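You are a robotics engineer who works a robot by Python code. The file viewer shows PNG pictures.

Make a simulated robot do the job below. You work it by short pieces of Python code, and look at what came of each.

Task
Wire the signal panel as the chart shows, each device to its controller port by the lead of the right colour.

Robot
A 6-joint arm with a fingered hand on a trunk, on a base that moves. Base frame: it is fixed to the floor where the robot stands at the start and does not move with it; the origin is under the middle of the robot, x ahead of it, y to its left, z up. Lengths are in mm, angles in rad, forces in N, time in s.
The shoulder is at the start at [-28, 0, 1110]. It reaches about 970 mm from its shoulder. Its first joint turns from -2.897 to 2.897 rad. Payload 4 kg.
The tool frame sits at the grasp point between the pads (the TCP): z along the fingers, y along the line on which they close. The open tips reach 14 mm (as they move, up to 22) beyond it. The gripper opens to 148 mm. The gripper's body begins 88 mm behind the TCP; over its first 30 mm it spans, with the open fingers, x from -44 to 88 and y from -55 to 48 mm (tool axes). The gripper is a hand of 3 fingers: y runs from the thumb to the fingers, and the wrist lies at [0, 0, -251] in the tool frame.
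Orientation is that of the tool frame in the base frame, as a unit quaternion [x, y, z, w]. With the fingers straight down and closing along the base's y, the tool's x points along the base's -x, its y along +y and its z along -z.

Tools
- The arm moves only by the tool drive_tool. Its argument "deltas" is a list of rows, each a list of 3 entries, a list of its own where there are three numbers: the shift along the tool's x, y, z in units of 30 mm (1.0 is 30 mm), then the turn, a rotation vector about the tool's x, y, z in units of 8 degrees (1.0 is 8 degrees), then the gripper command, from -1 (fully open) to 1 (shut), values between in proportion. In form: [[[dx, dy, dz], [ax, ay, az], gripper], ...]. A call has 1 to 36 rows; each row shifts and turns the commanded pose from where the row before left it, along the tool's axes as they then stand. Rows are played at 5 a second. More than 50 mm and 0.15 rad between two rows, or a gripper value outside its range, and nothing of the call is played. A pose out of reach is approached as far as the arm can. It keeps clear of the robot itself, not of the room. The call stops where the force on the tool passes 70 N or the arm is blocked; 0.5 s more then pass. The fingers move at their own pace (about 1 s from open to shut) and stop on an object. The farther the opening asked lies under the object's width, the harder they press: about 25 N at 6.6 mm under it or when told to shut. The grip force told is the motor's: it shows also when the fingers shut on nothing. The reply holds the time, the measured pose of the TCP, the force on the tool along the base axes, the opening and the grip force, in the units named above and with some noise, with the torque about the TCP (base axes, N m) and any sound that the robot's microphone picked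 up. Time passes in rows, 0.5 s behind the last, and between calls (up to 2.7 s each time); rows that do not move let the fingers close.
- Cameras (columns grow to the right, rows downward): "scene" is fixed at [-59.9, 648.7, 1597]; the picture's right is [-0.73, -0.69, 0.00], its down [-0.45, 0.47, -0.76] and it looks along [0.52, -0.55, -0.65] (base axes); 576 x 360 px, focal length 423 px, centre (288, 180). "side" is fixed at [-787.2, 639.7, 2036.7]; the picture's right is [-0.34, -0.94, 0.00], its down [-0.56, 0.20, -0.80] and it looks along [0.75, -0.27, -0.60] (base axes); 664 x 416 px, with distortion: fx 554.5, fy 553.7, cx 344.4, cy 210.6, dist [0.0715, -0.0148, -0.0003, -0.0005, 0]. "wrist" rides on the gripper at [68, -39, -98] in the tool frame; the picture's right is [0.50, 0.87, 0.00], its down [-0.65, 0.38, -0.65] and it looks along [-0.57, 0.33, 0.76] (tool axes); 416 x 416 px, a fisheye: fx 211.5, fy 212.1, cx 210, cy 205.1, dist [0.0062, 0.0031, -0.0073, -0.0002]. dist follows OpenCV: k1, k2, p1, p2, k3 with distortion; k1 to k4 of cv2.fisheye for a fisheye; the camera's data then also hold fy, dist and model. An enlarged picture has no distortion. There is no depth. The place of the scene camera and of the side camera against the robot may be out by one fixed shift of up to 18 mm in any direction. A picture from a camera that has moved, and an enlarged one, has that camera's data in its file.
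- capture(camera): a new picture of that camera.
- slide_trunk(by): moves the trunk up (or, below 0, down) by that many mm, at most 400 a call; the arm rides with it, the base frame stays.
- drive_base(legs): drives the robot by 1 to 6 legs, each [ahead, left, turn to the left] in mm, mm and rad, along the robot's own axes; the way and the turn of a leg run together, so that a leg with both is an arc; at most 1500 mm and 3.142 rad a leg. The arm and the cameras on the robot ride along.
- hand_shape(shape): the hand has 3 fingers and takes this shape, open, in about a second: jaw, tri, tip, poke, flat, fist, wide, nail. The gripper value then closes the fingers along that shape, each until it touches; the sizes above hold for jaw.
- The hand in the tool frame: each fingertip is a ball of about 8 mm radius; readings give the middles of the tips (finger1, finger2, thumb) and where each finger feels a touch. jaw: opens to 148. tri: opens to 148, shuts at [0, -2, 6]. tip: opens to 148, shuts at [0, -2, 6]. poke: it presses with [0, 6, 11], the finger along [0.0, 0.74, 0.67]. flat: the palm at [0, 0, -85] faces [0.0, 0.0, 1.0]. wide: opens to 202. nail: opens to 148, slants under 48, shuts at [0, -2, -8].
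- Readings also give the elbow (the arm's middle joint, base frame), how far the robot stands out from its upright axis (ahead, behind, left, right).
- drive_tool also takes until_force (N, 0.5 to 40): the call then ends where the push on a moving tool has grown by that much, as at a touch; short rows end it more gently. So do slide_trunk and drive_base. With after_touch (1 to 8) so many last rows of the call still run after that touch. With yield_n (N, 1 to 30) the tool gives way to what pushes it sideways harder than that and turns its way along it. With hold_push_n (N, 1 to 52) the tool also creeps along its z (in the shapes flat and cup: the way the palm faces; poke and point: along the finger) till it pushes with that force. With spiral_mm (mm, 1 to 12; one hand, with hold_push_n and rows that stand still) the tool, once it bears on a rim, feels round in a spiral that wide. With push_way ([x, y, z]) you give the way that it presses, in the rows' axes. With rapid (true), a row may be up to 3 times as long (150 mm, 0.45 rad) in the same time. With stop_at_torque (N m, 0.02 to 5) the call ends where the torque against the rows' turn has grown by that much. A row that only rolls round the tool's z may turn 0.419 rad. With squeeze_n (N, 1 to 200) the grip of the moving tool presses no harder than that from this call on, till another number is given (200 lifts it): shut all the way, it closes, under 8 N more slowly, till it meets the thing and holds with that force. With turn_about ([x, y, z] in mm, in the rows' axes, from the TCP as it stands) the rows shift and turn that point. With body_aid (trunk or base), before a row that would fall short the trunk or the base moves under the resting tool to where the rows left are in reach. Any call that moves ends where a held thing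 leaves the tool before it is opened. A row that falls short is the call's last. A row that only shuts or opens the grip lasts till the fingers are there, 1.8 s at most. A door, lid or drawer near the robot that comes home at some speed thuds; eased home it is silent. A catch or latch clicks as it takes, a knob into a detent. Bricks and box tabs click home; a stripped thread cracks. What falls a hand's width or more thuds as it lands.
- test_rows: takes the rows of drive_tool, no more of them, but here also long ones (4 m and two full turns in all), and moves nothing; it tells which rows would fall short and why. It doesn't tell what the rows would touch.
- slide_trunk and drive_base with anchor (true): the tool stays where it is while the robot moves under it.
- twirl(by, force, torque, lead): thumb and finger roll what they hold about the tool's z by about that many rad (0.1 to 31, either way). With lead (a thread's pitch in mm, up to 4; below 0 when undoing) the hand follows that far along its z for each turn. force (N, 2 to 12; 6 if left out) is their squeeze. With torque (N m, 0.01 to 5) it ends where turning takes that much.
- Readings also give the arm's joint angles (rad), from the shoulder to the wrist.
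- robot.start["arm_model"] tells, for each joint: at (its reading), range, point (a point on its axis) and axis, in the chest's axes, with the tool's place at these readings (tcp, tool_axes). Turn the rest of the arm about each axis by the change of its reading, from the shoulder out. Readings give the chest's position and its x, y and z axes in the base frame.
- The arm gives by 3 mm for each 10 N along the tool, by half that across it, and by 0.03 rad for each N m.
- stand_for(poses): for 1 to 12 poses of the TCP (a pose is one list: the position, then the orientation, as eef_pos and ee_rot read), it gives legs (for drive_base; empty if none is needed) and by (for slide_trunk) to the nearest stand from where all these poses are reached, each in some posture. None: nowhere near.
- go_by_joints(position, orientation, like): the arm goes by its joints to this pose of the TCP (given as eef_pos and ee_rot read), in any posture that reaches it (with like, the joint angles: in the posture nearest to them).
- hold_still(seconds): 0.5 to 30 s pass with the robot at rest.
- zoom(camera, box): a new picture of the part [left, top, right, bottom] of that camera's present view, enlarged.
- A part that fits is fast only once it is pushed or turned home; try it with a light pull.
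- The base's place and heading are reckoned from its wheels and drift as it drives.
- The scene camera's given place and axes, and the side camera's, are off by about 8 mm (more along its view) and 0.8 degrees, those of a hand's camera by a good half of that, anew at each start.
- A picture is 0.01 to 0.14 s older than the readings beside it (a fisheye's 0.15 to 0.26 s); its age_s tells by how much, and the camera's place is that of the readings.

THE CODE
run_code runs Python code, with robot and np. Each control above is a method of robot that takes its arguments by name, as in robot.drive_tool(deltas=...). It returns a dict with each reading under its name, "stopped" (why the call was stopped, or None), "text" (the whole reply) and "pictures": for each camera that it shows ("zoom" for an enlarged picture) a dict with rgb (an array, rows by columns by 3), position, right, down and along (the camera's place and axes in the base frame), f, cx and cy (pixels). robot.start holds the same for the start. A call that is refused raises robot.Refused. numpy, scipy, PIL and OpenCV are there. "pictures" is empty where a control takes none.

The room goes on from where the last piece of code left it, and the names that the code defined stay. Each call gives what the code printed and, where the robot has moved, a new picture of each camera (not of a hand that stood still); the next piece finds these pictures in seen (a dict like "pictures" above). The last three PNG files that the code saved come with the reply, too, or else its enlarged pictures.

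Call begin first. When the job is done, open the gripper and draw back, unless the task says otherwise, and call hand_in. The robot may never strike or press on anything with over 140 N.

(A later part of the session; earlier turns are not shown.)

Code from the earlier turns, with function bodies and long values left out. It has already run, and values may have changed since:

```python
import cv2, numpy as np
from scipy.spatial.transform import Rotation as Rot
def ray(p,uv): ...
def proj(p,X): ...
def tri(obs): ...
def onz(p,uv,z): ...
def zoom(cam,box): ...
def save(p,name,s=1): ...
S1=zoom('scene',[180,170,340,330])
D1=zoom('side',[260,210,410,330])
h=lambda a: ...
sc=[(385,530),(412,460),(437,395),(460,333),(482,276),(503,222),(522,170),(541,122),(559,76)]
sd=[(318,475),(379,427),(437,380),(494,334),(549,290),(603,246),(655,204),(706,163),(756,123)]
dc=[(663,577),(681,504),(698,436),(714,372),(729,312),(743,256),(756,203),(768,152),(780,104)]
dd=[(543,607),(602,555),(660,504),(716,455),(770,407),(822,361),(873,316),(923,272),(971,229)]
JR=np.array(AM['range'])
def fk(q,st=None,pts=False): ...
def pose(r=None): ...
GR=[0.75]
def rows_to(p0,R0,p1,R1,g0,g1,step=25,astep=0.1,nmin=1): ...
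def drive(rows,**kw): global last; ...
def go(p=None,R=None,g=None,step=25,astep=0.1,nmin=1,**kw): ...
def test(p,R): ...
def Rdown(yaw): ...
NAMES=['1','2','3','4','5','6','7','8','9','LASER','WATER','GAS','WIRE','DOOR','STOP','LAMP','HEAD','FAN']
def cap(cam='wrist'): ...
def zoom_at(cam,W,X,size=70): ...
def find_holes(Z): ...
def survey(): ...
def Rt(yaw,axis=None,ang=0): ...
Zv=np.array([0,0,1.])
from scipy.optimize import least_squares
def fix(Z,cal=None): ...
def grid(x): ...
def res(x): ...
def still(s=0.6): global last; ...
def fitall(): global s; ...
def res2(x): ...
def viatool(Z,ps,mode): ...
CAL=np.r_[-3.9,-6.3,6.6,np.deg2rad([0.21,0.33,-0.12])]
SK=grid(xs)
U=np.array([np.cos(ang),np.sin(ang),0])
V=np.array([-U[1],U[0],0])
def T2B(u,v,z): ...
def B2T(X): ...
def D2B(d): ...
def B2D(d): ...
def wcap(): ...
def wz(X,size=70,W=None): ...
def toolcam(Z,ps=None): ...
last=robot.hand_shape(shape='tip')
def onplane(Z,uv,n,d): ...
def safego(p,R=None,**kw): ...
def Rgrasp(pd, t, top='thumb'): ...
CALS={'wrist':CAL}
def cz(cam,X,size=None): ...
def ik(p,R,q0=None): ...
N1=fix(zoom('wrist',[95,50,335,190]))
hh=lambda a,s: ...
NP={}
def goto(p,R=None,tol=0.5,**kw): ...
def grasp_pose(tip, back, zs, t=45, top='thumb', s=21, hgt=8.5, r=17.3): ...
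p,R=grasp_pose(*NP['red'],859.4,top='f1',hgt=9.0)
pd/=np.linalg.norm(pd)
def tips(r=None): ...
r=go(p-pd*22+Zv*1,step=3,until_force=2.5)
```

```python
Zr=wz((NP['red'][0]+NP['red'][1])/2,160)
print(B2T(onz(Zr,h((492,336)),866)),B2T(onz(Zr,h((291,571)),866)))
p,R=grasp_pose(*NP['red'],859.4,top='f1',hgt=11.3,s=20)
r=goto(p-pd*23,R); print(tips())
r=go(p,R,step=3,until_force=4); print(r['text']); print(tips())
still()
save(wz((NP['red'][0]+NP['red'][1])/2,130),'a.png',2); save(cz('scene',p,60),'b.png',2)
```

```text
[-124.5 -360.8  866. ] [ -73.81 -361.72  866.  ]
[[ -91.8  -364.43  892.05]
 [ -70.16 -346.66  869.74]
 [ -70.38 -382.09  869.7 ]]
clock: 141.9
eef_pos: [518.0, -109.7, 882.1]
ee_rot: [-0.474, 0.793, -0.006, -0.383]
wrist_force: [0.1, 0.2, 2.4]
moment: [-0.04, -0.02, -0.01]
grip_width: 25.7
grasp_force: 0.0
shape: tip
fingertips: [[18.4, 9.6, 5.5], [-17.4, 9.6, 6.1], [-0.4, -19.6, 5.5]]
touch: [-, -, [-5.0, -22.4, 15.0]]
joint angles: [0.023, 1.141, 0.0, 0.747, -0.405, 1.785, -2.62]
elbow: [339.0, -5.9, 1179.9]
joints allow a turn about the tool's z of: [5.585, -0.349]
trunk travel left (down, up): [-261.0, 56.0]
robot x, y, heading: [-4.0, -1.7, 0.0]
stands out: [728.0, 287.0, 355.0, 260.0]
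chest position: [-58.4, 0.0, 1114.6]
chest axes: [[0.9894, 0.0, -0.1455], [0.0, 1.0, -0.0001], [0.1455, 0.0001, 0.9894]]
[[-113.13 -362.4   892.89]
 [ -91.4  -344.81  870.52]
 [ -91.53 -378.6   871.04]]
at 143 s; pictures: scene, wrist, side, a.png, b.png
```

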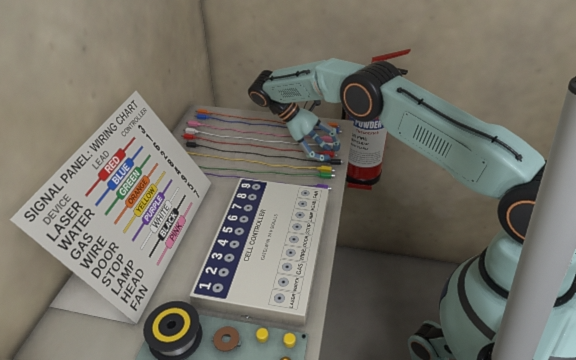

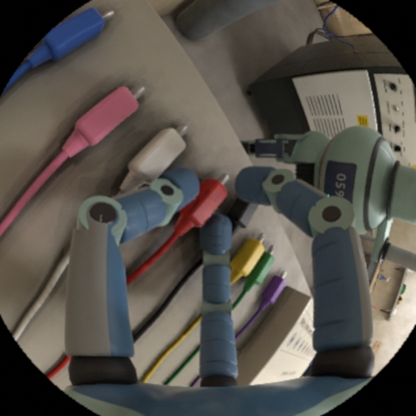

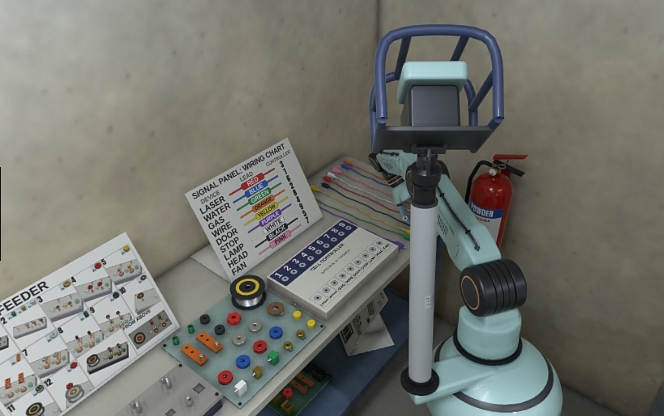

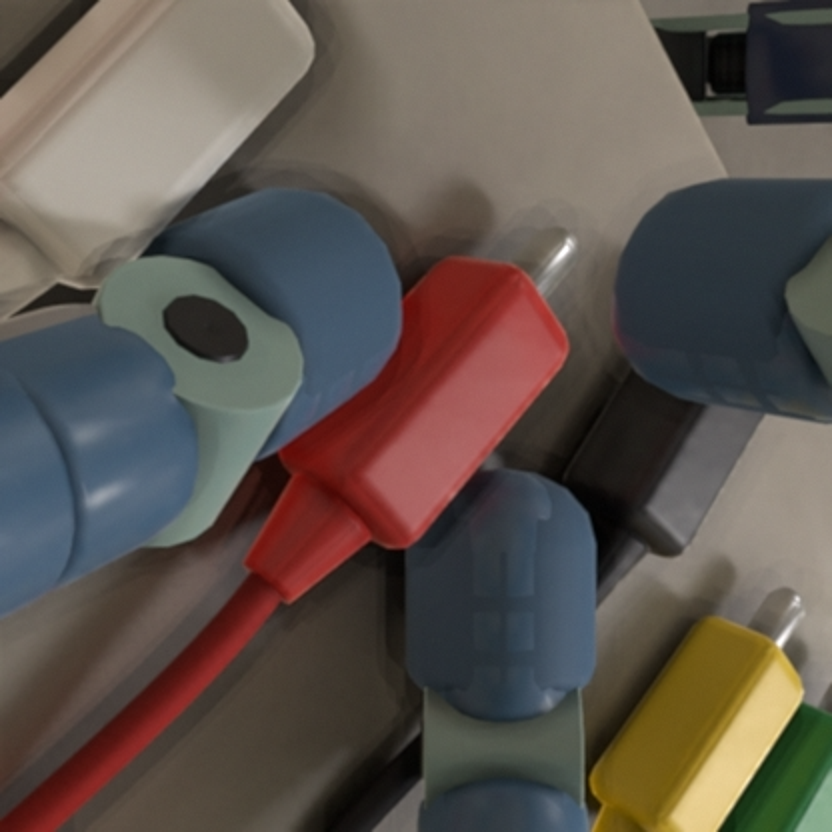

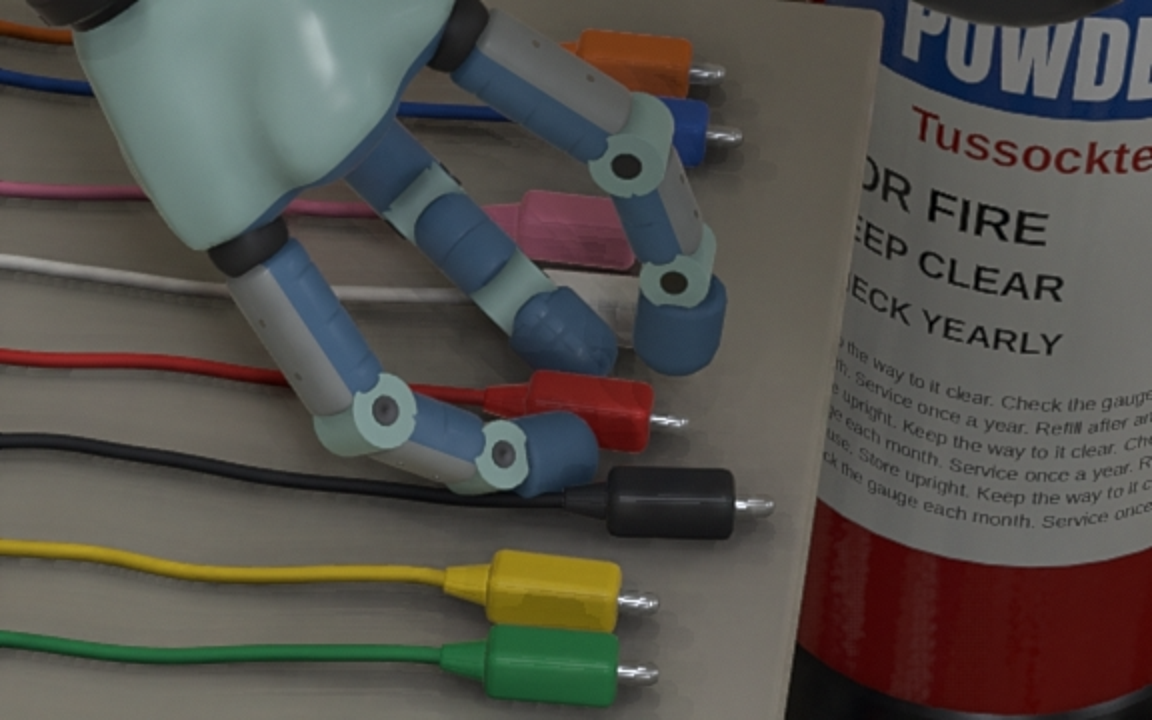

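```python
def grip(g,n=3,**kw):
    r=drive([[[0,0,0],[0,0,0],g]]*n,**kw); 
    print(g,'w',r['grip_width'],'F',r['grasp_force'],'tips',r['fingertips'],'touch',r.get('touch'),'wf',r.get('mean force'))
    return r
for g in [0.76,0.82]: grip(g)
print(tips())
save(wz((NP['red'][0]+NP['red'][1])/2,130),'a.png',2); save(cz('scene',p,60),'b.png',2)
```

```text
0.76 w 19.2 F 5.1 tips [[6.6, 4.2, 0.8], [-10.4, 8.5, 4.3], [0.6, -15.9, 4.6]] touch [None, [-7.4, 2.8, 3.7], [-1.5, -10.7, 4.5]] wf [0.16, -0.07, 1.01]
0.82 w 16.4 F 9.4 tips [[2.6, 1.8, -1.3], [-10.4, 8.5, 4.3], [-0.3, -13.7, 4.2]] touch [[-1.8, 4.1, 7.5], [-7.4, 5.9, 3.9], [-1.9, -8.1, 5.3]] wf [-0.04, 0.1, 1.17]
[[ -95.9  -361.36  885.45]
 [ -94.15 -349.1   875.87]
 [ -92.72 -373.39  874.32]]
at 145 s; pictures: scene, wrist, side, a.png, b.png
```

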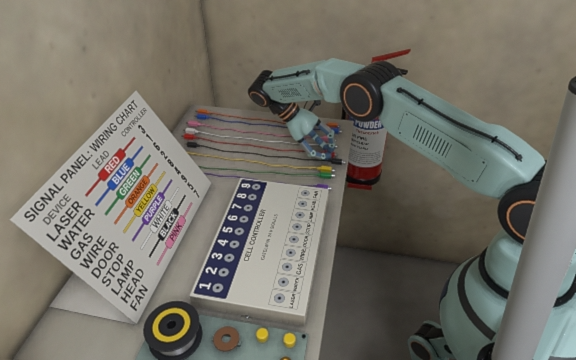

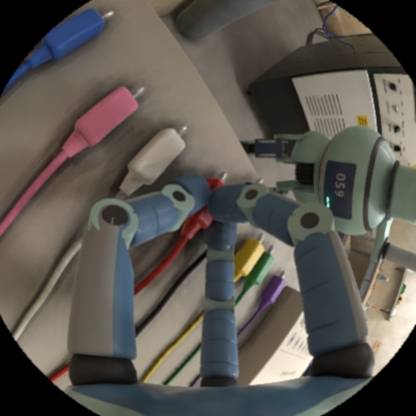

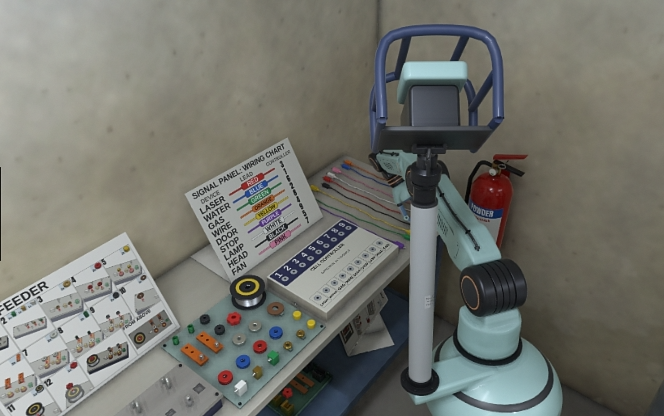

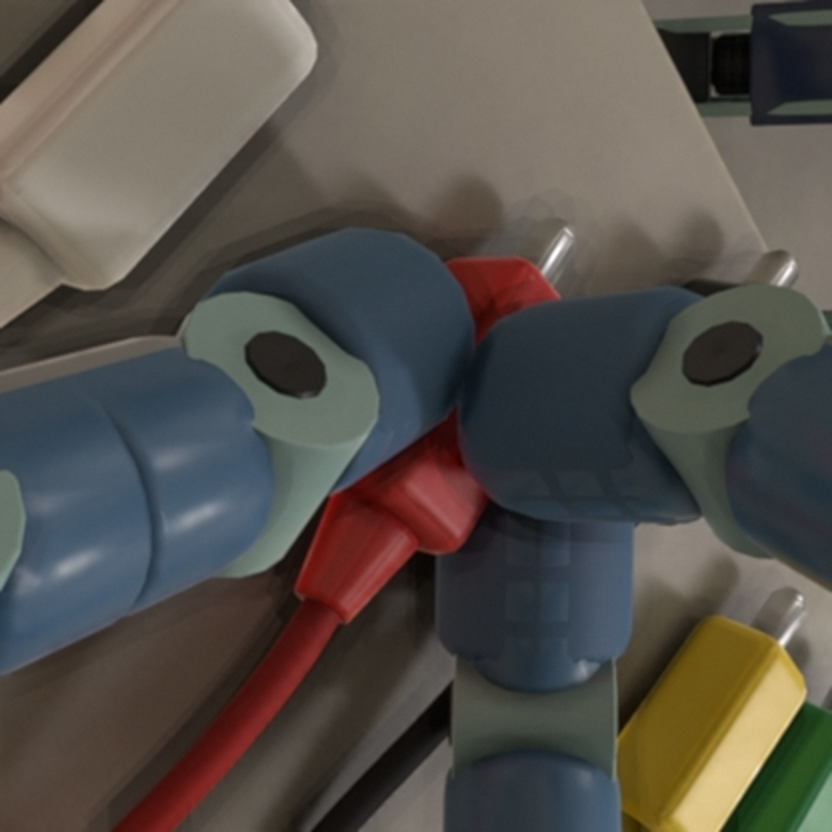

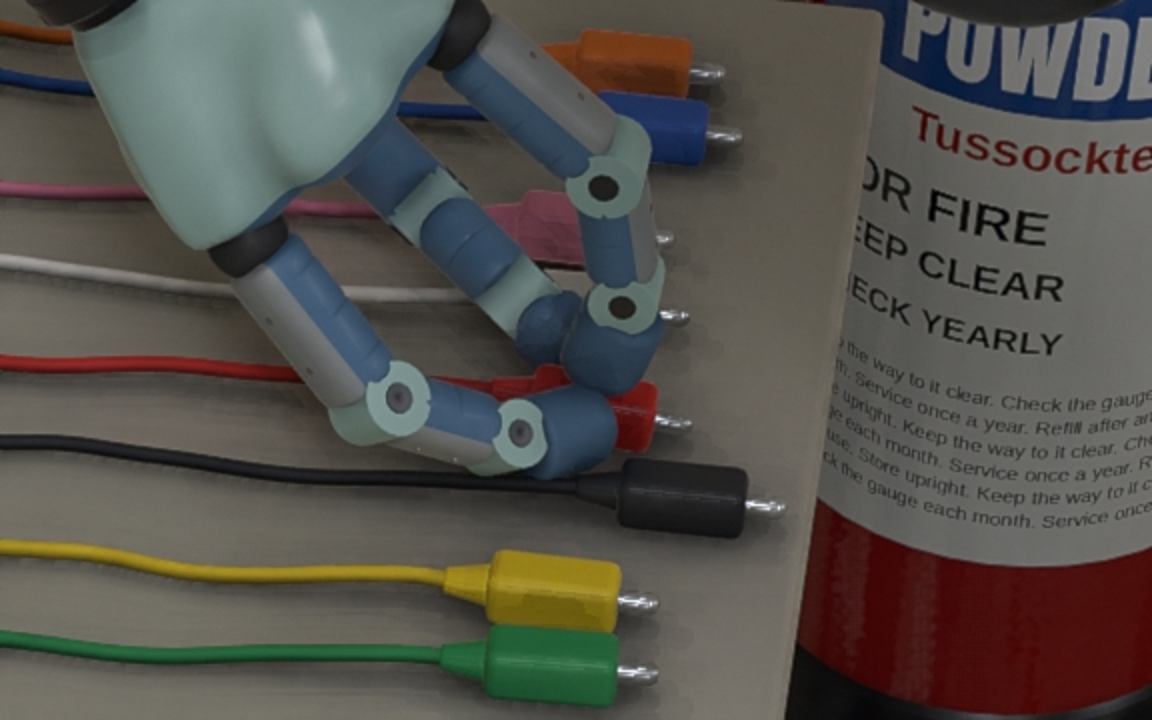

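```python
r=go(pose()[0]+Zv*40,step=4); print(r['text'])
still()
p=pose()[0]
save(wz(p+pose()[1][:,2]*12,110),'a.png',2); save(cz('scene',p,60),'b.png',2)
```

```text
clock: 147.6
eef_pos: [516.3, -110.3, 920.0]
ee_rot: [-0.474, 0.792, -0.007, -0.384]
wrist_force: [0.1, -0.1, -0.3]
moment: [-0.03, -0.01, -0.01]
grip_width: 15.7
grasp_force: 6.3
shape: tip
fingertips: [[7.4, 3.6, 2.1], [-10.8, 7.9, 4.7], [0.1, -14.5, 4.7]]
touch: [-, [-8.3, 2.6, 4.6], [-1.8, -9.5, 5.5]]
joint angles: [0.024, 1.075, 0.0, 0.766, -0.408, 1.829, -2.641]
elbow: [335.1, -8.8, 1204.8]
joints allow a turn about the tool's z of: [5.585, -0.349]
trunk travel left (down, up): [-261.0, 56.0]
robot x, y, heading: [-4.0, -1.7, 0.0]
stands out: [727.0, 287.0, 355.0, 260.0]
chest position: [-58.3, -0.1, 1114.6]
chest axes: [[0.9893, 0.0, -0.1456], [0.0, 1.0, 0.0], [0.1456, 0.0, 0.9893]]
at 148 s; pictures: scene, wrist, side, a.png, b.png
```

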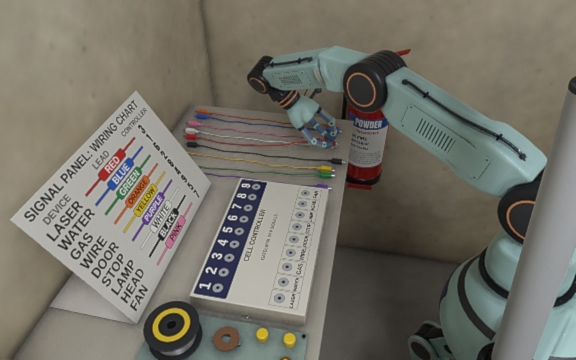

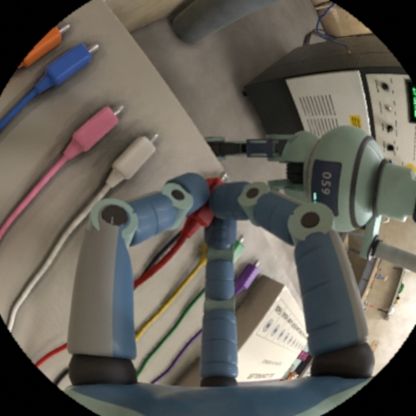

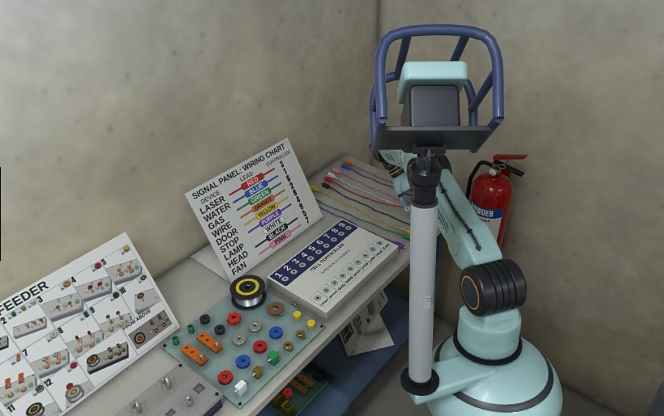

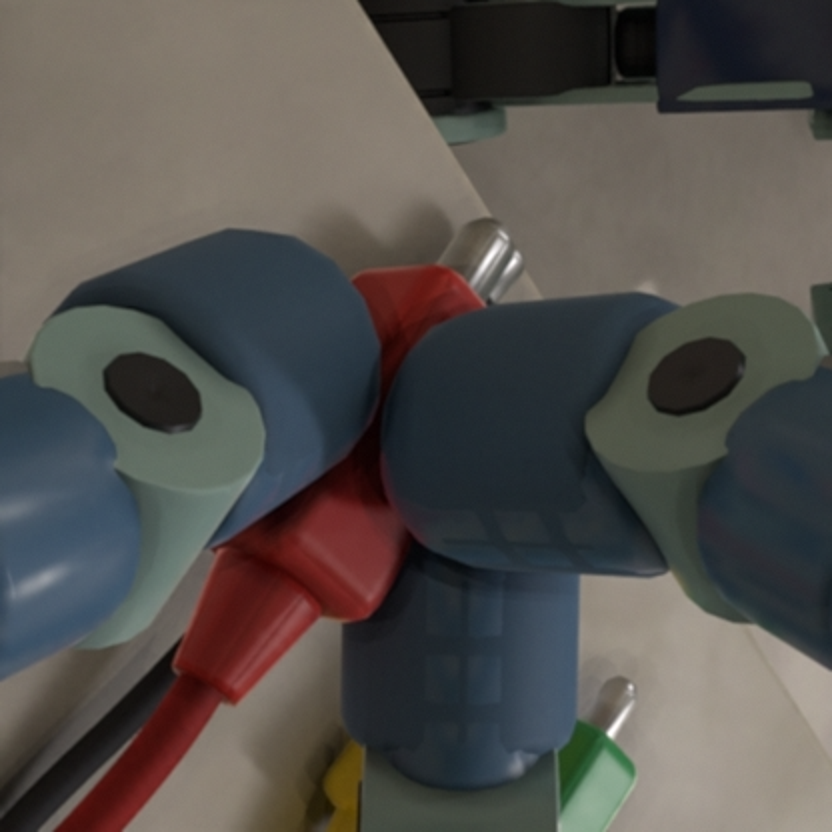

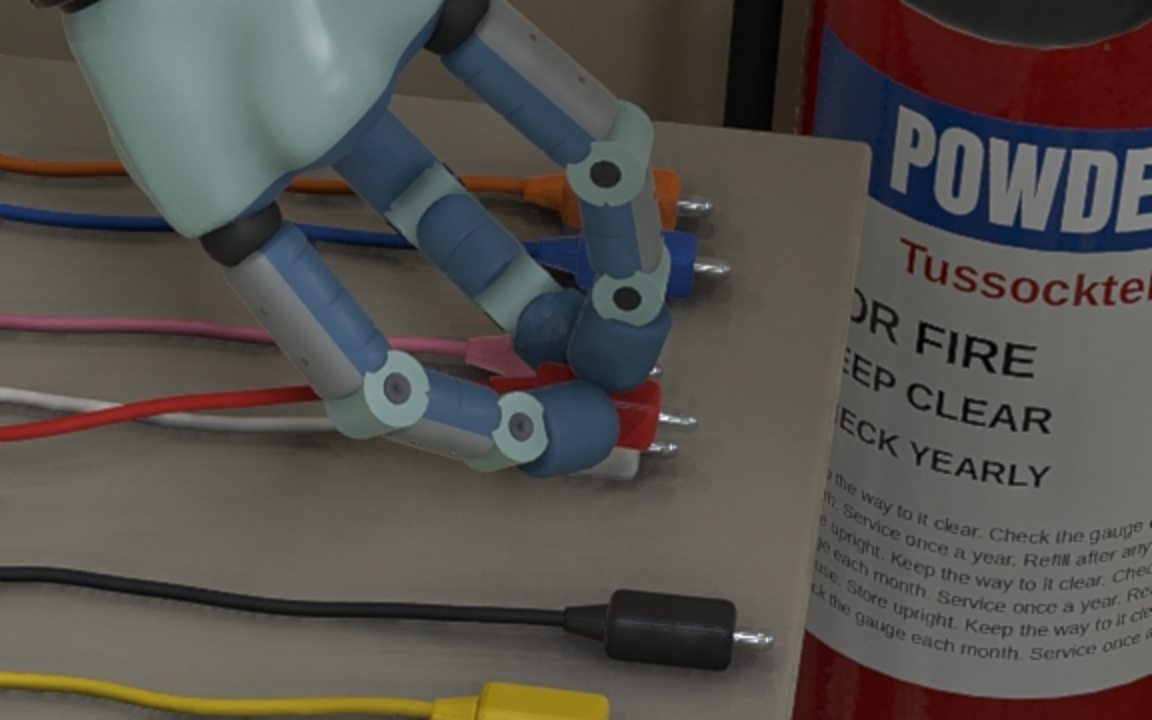

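```python
go(pose()[0]-Zv*15,step=5)
ims=[]
for g in [0.88,1.0]:
    grip(g,4); still()
    p=pose()[0]; X=p+pose()[1][:,2]*12
    a=wz(X,110)['rgb']; b=cz('scene',p,60)['rgb'][:,108:468]; ims.append(np.hstack([a,cv2.resize(b,(416,416))]))
    print(last['text'].split('fingertips')[1][:160])
save(np.vstack(ims),'a.png',1.5)
```

```text
0.88 w 13.7 F 13.8 tips [[2.5, 1.1, -0.4], [-10.1, 9.4, 4.9], [0.1, -14.0, 5.0]] touch [[-3.8, 1.7, 7.4], [-8.0, 4.4, 5.1], [-2.3, -8.3, 4.6]] wf [-0.11, -0.17, -0.33]
: [[2.4, 0.9, -1.4], [-10.1, 9.4, 4.9], [0.1, -14.0, 5.0]]
touch: [[-3.1, 2.4, 6.8], [-8.0, 5.2, 5.6], [-1.5, -8.1, 5.1]]
joint angles: [0.024, 1.098, 0.0, 0.76
1.0 w 14.4 F 17.5 tips [[1.1, 0.5, -1.3], [-10.1, 9.4, 4.9], [-0.4, -12.4, 4.6]] touch [[-3.9, 3.2, 6.9], [-7.8, 4.8, 4.0], [-2.0, -8.3, 5.2]] wf [0.1, 0.32, -0.09]
: [[1.7, 1.1, -0.2], [-10.1, 9.4, 4.9], [-0.4, -12.4, 4.6]]
touch: [[-3.7, 3.3, 7.7], [-7.0, 5.5, 4.2], [-2.0, -8.4, 4.2]]
joint angles: [0.024, 1.098, 0.0, 0.7
at 154 s; pictures: scene, wrist, side, a.png
```

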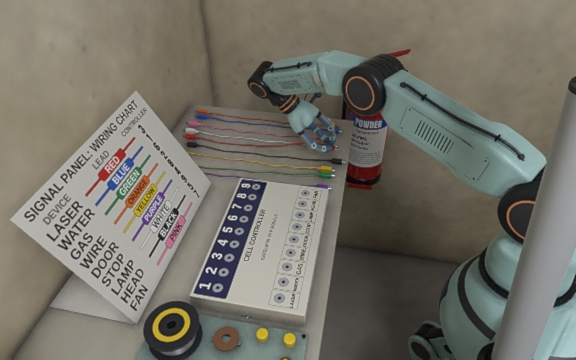

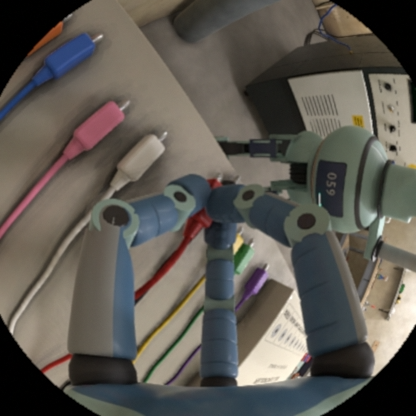

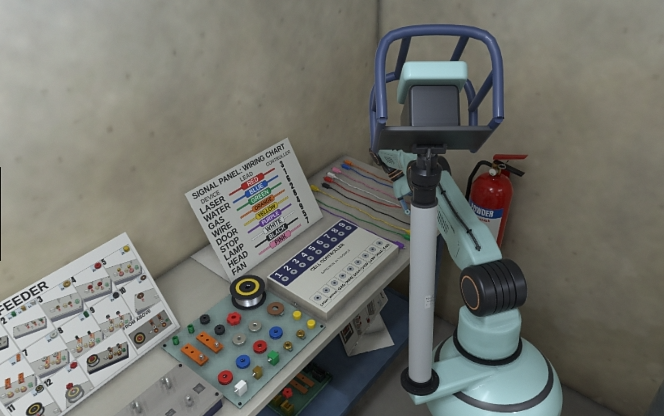

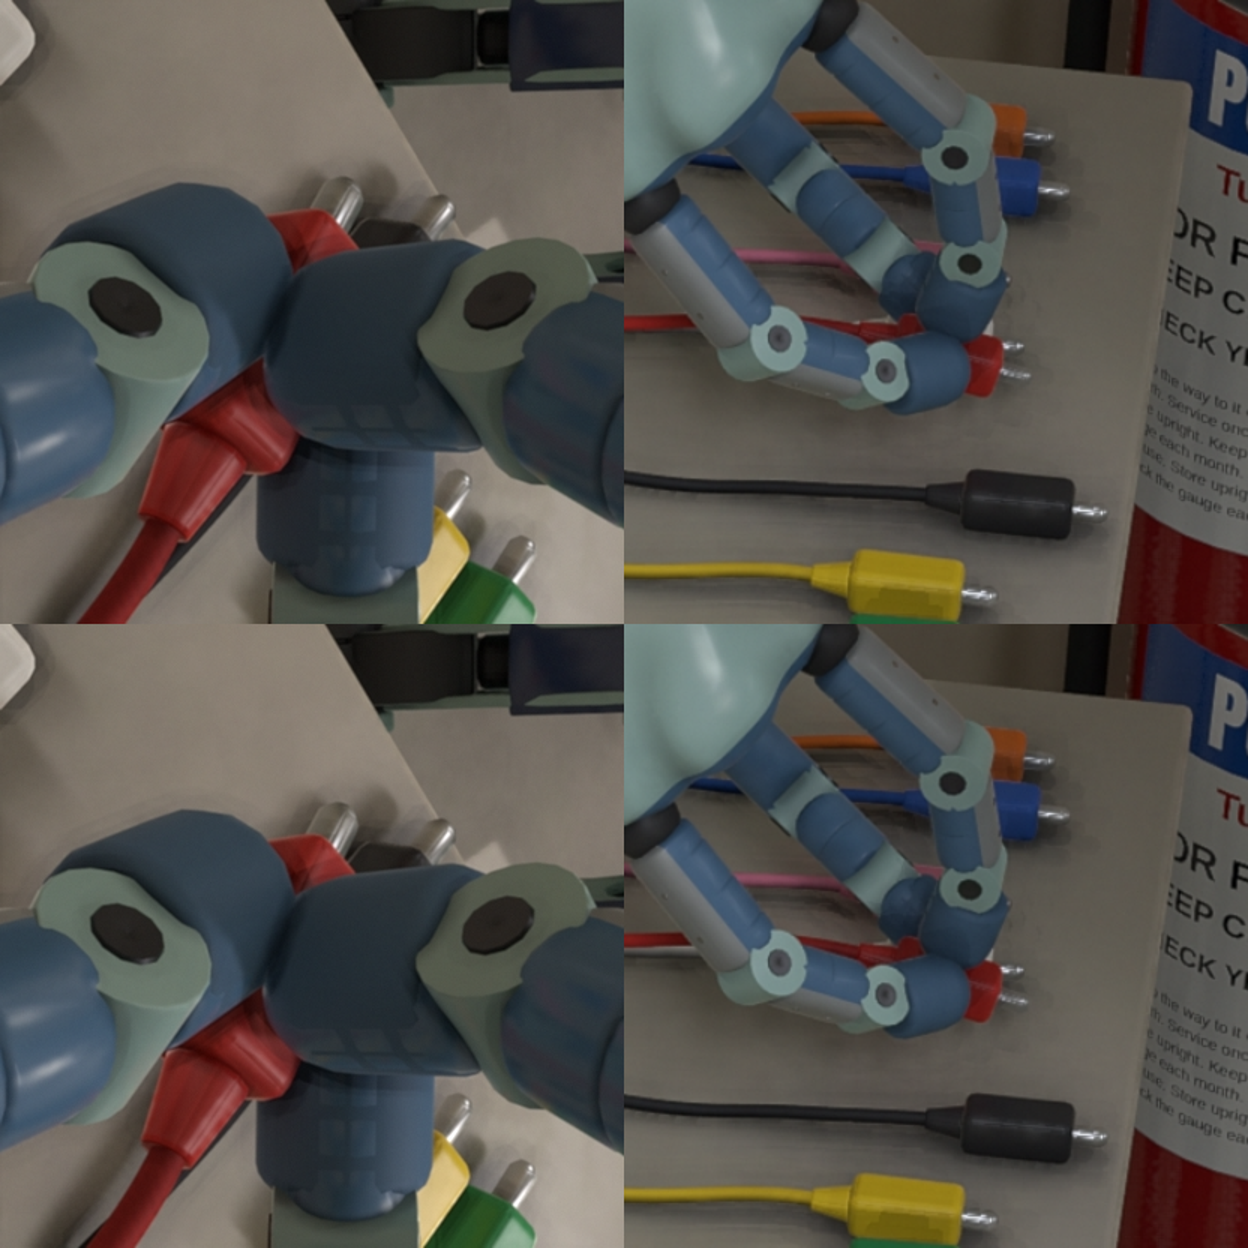

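```python
import json
def path_test(ps):
    p0,R0=pose(); rows=[]
    for p,R in ps:
        rows+=rows_to(p0,R0,np.array(p,float),R,GR[0],GR[0],140,0.44); p0,R0=np.array(p,float),R
    return robot.test_rows(deltas=rows)['text'][:400]
Ra=Rgrasp(-U,25,'f1'); Rb=Rgrasp(-U,0,'f1')
ps=[(T2B(-80,-362,1000),Ra),(T2B(-20,-365,1150),Rb),(T2B(60,-365,1280),Rgrasp(-U,-30,'f1')),(T2B(80,-365,1400),Rgrasp(-U,-45,'f1'))]
print(path_test(ps))
q=None
for p_,R_ in ps:
    q,e=ik(p_,R_,q); print(q,e)
q,e=ik(T2B(0,-130,1400),Rgrasp(-U,-45,'f1'),q); print(q,e)
q,e=ik(T2B(0,-50,1300),Rgrasp(-U,-45,'f1'),q); print(q,e)
q,e=ik(T2B(0,50,1100),Rgrasp(-U,-45,'f1'),q); print(q,e)
q,e=ik(T2B(-63,153,930),Rgrasp(-U,-40,'f1'),q); print(q,e)
q,e=ik(T2B(63,76,930),Rgrasp(U,-40,'f1'),last['joint angles']); print(q,e)
q,e=ik(T2B(63,76,930),Rgrasp(V,-40,'f1'),last['joint angles']); print(q,e)
q,e=ik(T2B(63,76,930),Rgrasp(-V,-40,'f1'),last['joint angles']); print(q,e)
```

```text
would fall short: row 6 (row 6: the arm is stretched; short by 12.0 mm and 0.017 rad; the last pose is in reach with the trunk moved by 50.0 mm; with body_aid the robot looks for a place from which the rows are in reach)
fingertips at the last pose, as now bent (base frame): [[665.0, -22.0, 1399.0], [665.0, -7.0, 1400.0], [679.0, -27.0, 1403.0]]
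[ 0.07  0.74  0.    1.06 -0.25  1.56 -2.69] 7.381212880330902e-07
[ 0.13  0.55  0.    0.91  0.02  1.54 -2.79] 3.634351408589297e-07
[ 0.19  0.48  0.    0.75  0.38  1.38 -2.84] 4.2590952192356506e-07
[ 0.24  0.63  0.    0.21  0.56  1.54 -2.72] 2.18556521451297
[-0.15  1.    0.   -1.04  0.37  2.27 -2.17] 6.112118767655949e-09
[-0.41  1.27  0.   -1.44  0.11  2.39 -2.17] 2.472710364631369e-08
[-0.7   1.86  0.   -1.89 -0.2   2.26 -2.2 ] 6.40966305264175e-12
[-1.02  2.41  0.   -2.08 -0.42  2.02 -2.02] 6.746204796692562e-12
[-0.65  1.27  0.    0.34 -0.02  2.1   1.15] 1.8256332927641436e-09
[-0.94  0.79  0.    1.41 -0.8   1.29  0.26] 8.433011741851123e-09
[-0.38  0.68  0.    1.54  0.73  1.07 -4.31] 5.2528548029553735e-08
at 154 s; pictures: scene, wrist, side
```

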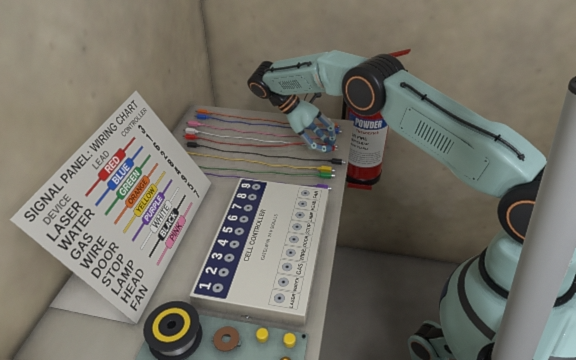

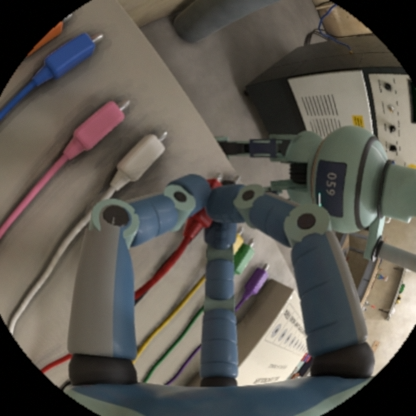

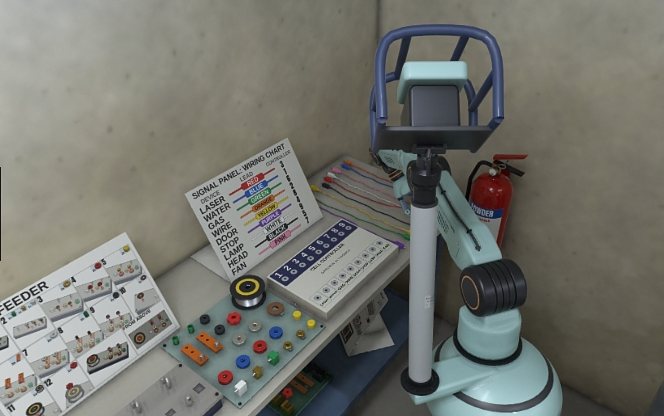

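```python
def ik(p,R,q0=None):
    q0=np.array(last['joint angles'] if q0 is None else q0,float); idx=[0,1,3,4,5,6]
    def f(x):
        q=np.zeros(7);q[idx]=x; pp,RR=fk(q)
        return np.r_[(pp-p)/200,Rot.from_matrix(R.T@RR).as_rotvec()]
    lo=JR[idx,0].copy();hi=JR[idx,1].copy(); lo[2]=0.25
    s_=least_squares(f,np.clip(q0[idx],lo+0.02,hi-0.02),bounds=(lo,hi)); q=np.zeros(7);q[idx]=s_.x
    return q,round(np.linalg.norm(s_.fun)*200,1)
def path(ps,step=20,astep=0.08,**kw):
    tx=path_test(ps)
    if not tx.startswith('every row'): raise Exception('unreachable: '+tx)
    p0,R0=pose(); rows=[]
    for p,R in ps:
        rows+=rows_to(p0,R0,np.array(p,float),R,GR[0],GR[0],step,astep); p0,R0=np.array(p,float),R
    return drive(rows,**kw)
ps=[(T2B(-85,-362,1000),Rgrasp(-U,25,'f1')),(T2B(-60,-365,1130),Rgrasp(-U,0,'f1')),(T2B(-60,-365,1220),Rgrasp(-U,-15,'f1'))]
r=path(ps,step=15); print(r['text']); still()
save(zoom('scene',[170,0,400,200]),'a.png',2); save(zoom('side',[290,20,520,260]),'b.png',1.5)
```

```text
clock: 158.4
eef_pos: [547.9, -95.8, 1221.1]
ee_rot: [-0.514, 0.847, 0.007, 0.133]
wrist_force: [-0.8, -0.4, -0.5]
moment: [0.0, -0.01, 0.0]
grip_width: 14.1
grasp_force: 21.1
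shape: tip
fingertips: [[3.1, 1.5, 0.9], [-9.4, 9.0, 4.3], [0.0, -12.4, 4.1]]
touch: [[-1.6, 2.8, 8.3], [-7.5, 5.3, 3.9], [-2.1, -7.6, 4.0]]
joint angles: [0.278, 0.295, 0.0, 1.161, 0.25, 1.375, -2.962]
elbow: [160.9, -40.5, 1429.5]
joints allow a turn about the tool's z of: [5.934, 0.0]
trunk travel left (down, up): [-261.0, 56.0]
robot x, y, heading: [-4.0, -1.7, 0.0]
stands out: [598.0, 287.0, 355.0, 260.0]
chest position: [-58.2, -0.2, 1114.6]
chest axes: [[0.9893, 0.0, -0.1457], [0.0, 1.0, 0.0001], [0.1457, -0.0001, 0.9893]]
at 160 s; pictures: scene, wrist, side, a.png, b.png
```

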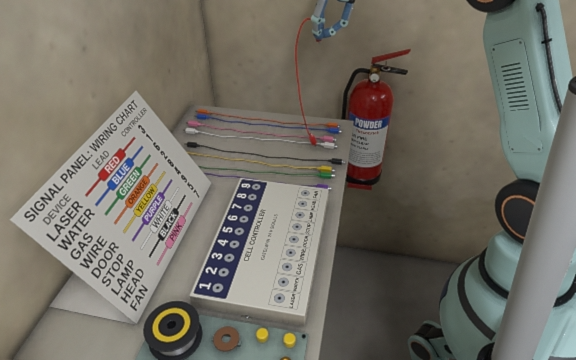

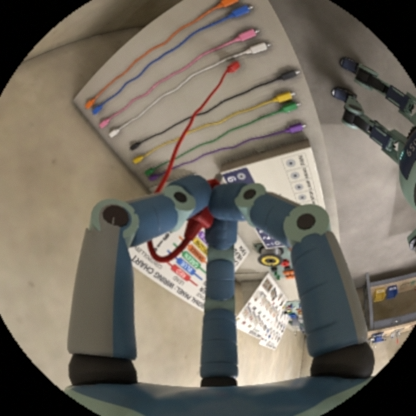

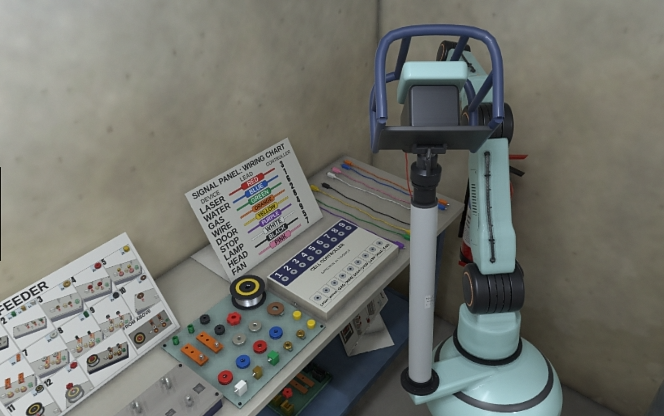

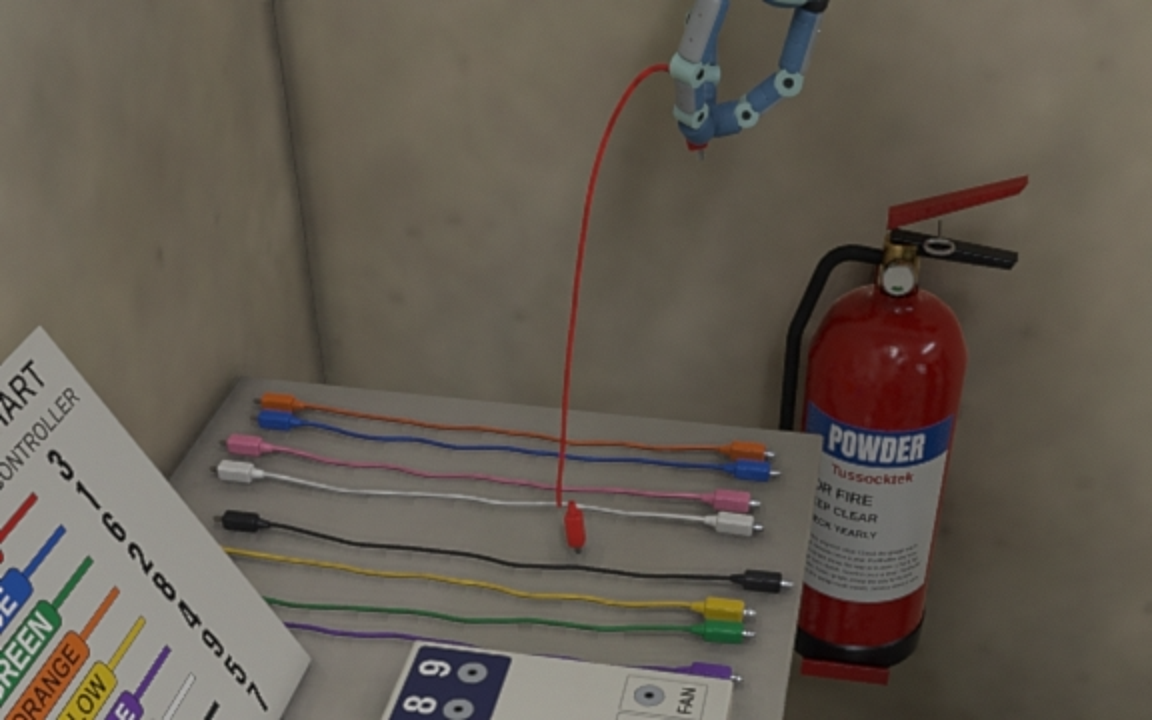

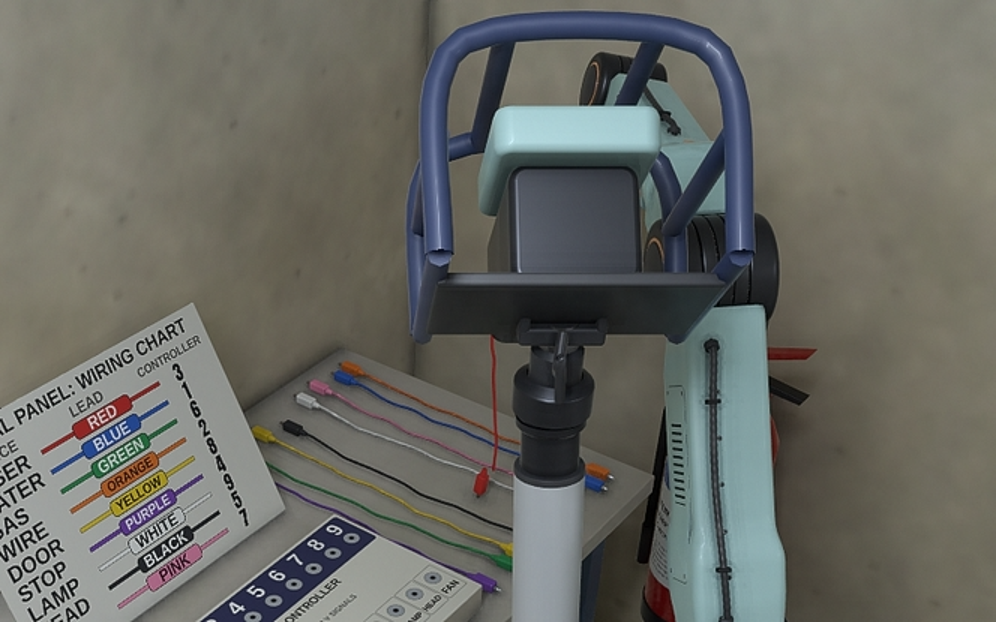

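```python
still(2)
a=zoom('scene',[265,105,361,165]); b=zoom('side',[365,160,445,230]); save(a,'a.png',1.5); save(b,'b.png',1.2)
Wc=wcap(); save(fix(zoom('wrist',[195,35,265,105])),'c.png',1.5); print(last['text'])
```

```text
clock: 165.4
eef_pos: [547.7, -95.3, 1221.1]
ee_rot: [-0.514, 0.847, 0.006, 0.133]
wrist_force: [1.2, 0.2, -1.1]
mean force: [-0.05, 0.0, -0.19]
moment: [0.0, 0.01, -0.02]
grip_width: 14.1
grasp_force: 20.9
shape: tip
fingertips: [[3.1, 1.5, 0.9], [-9.4, 9.0, 4.3], [0.0, -12.4, 4.1]]
touch: [[-1.1, 2.9, 8.4], [-7.0, 5.1, 4.8], [-1.7, -7.4, 4.1]]
joint angles: [0.276, 0.293, 0.0, 1.162, 0.246, 1.374, -2.96]
elbow: [162.0, -38.7, 1431.1]
trunk travel left (down, up): [-261.0, 56.0]
robot x, y, heading: [-4.0, -1.7, 0.0]
stands out: [597.0, 287.0, 355.0, 260.0]
chest position: [-58.3, -0.1, 1114.6]
chest axes: [[0.9893, 0.0, -0.1456], [0.0, 1.0, 0.0], [0.1456, 0.0, 0.9893]]
at 165 s; pictures: scene, wrist, side, a.png, b.png, c.png
```

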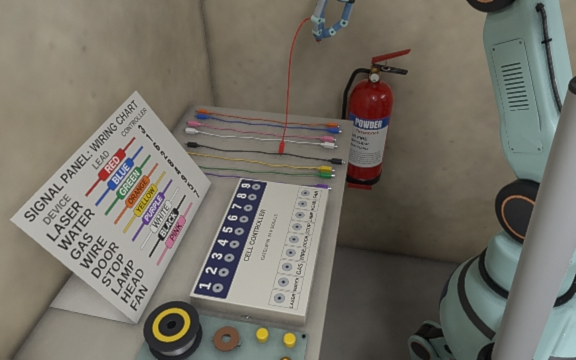

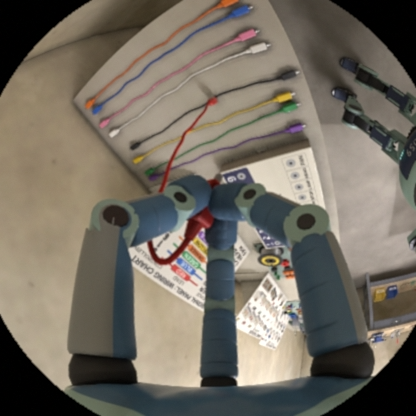

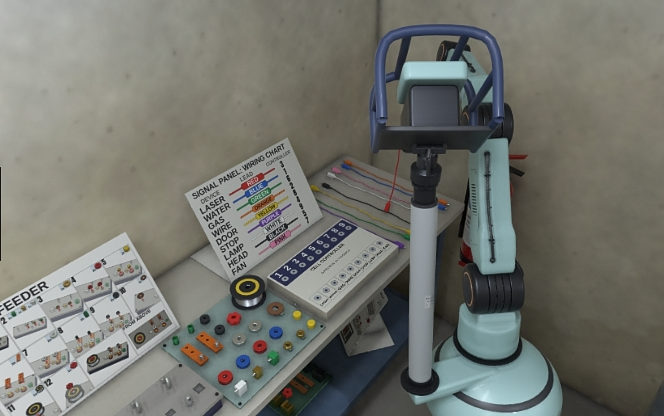

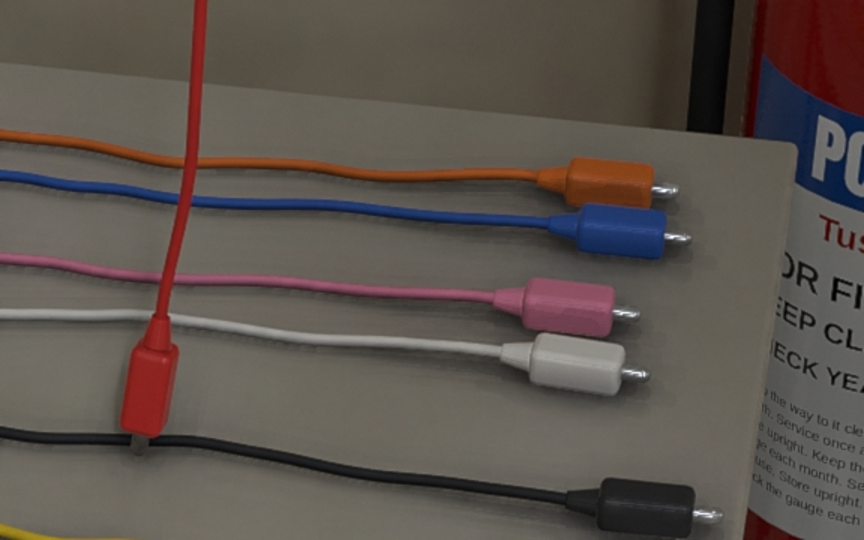

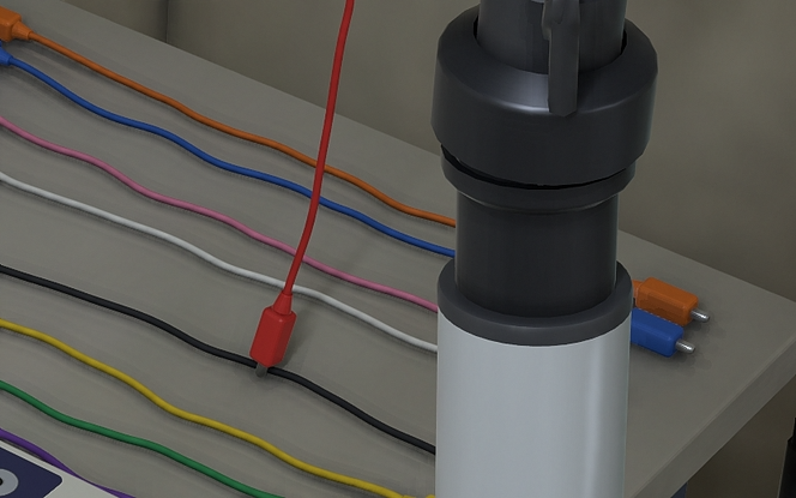

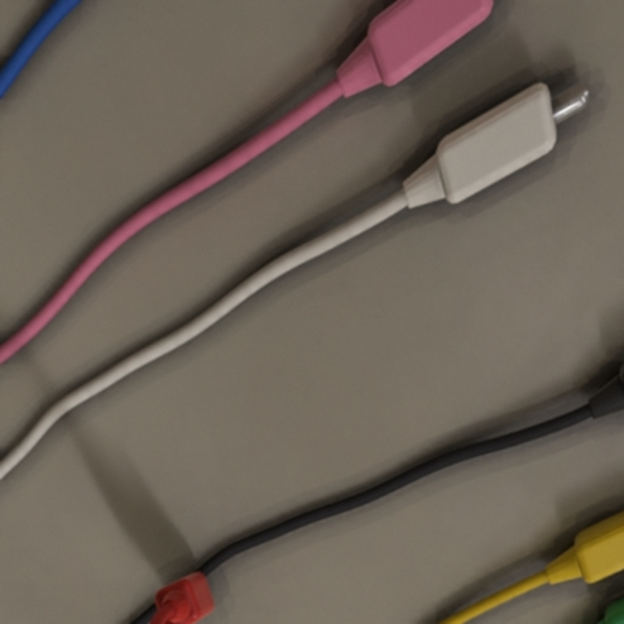

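```python
A_=fix(a,CALS['scene']);B_=fix(b,CALS['side'])
X,e=tri([(A_,hh((139,452),1.5)),(B_,hh((260,378),1.2))]); print('B tip',B2T(X),e,'TCP',B2T(pose()[0]))
def pdir(deg): return U*np.cos(np.deg2rad(deg))+V*np.sin(np.deg2rad(deg))
ps=[(T2B(-55,-350,1290),Rgrasp(pdir(170),-10,'f1'))]
r=path(ps,step=6)
ps=[(T2B(-30,-220,1295),Rgrasp(pdir(130),0,'f1')),(T2B(0,-90,1295),Rgrasp(pdir(90),0,'f1'))]
r=path(ps,step=8,astep=0.04); still(4); print(last['joint angles'])
save(zoom('scene',[150,0,400,300]),'a.png',2); save(zoom('side',[270,60,500,300]),'b.png',1.5)
```

```text
B tip [  41.01 -341.47  858.43] [0.9, 0.9] TCP [ -61.79 -365.62 1221.1 ]
[-0.393, 0.244, 0.0, 0.998, -0.061, 1.763, -0.723]
at 181 s; pictures: scene, wrist, side, a.png, b.png
```

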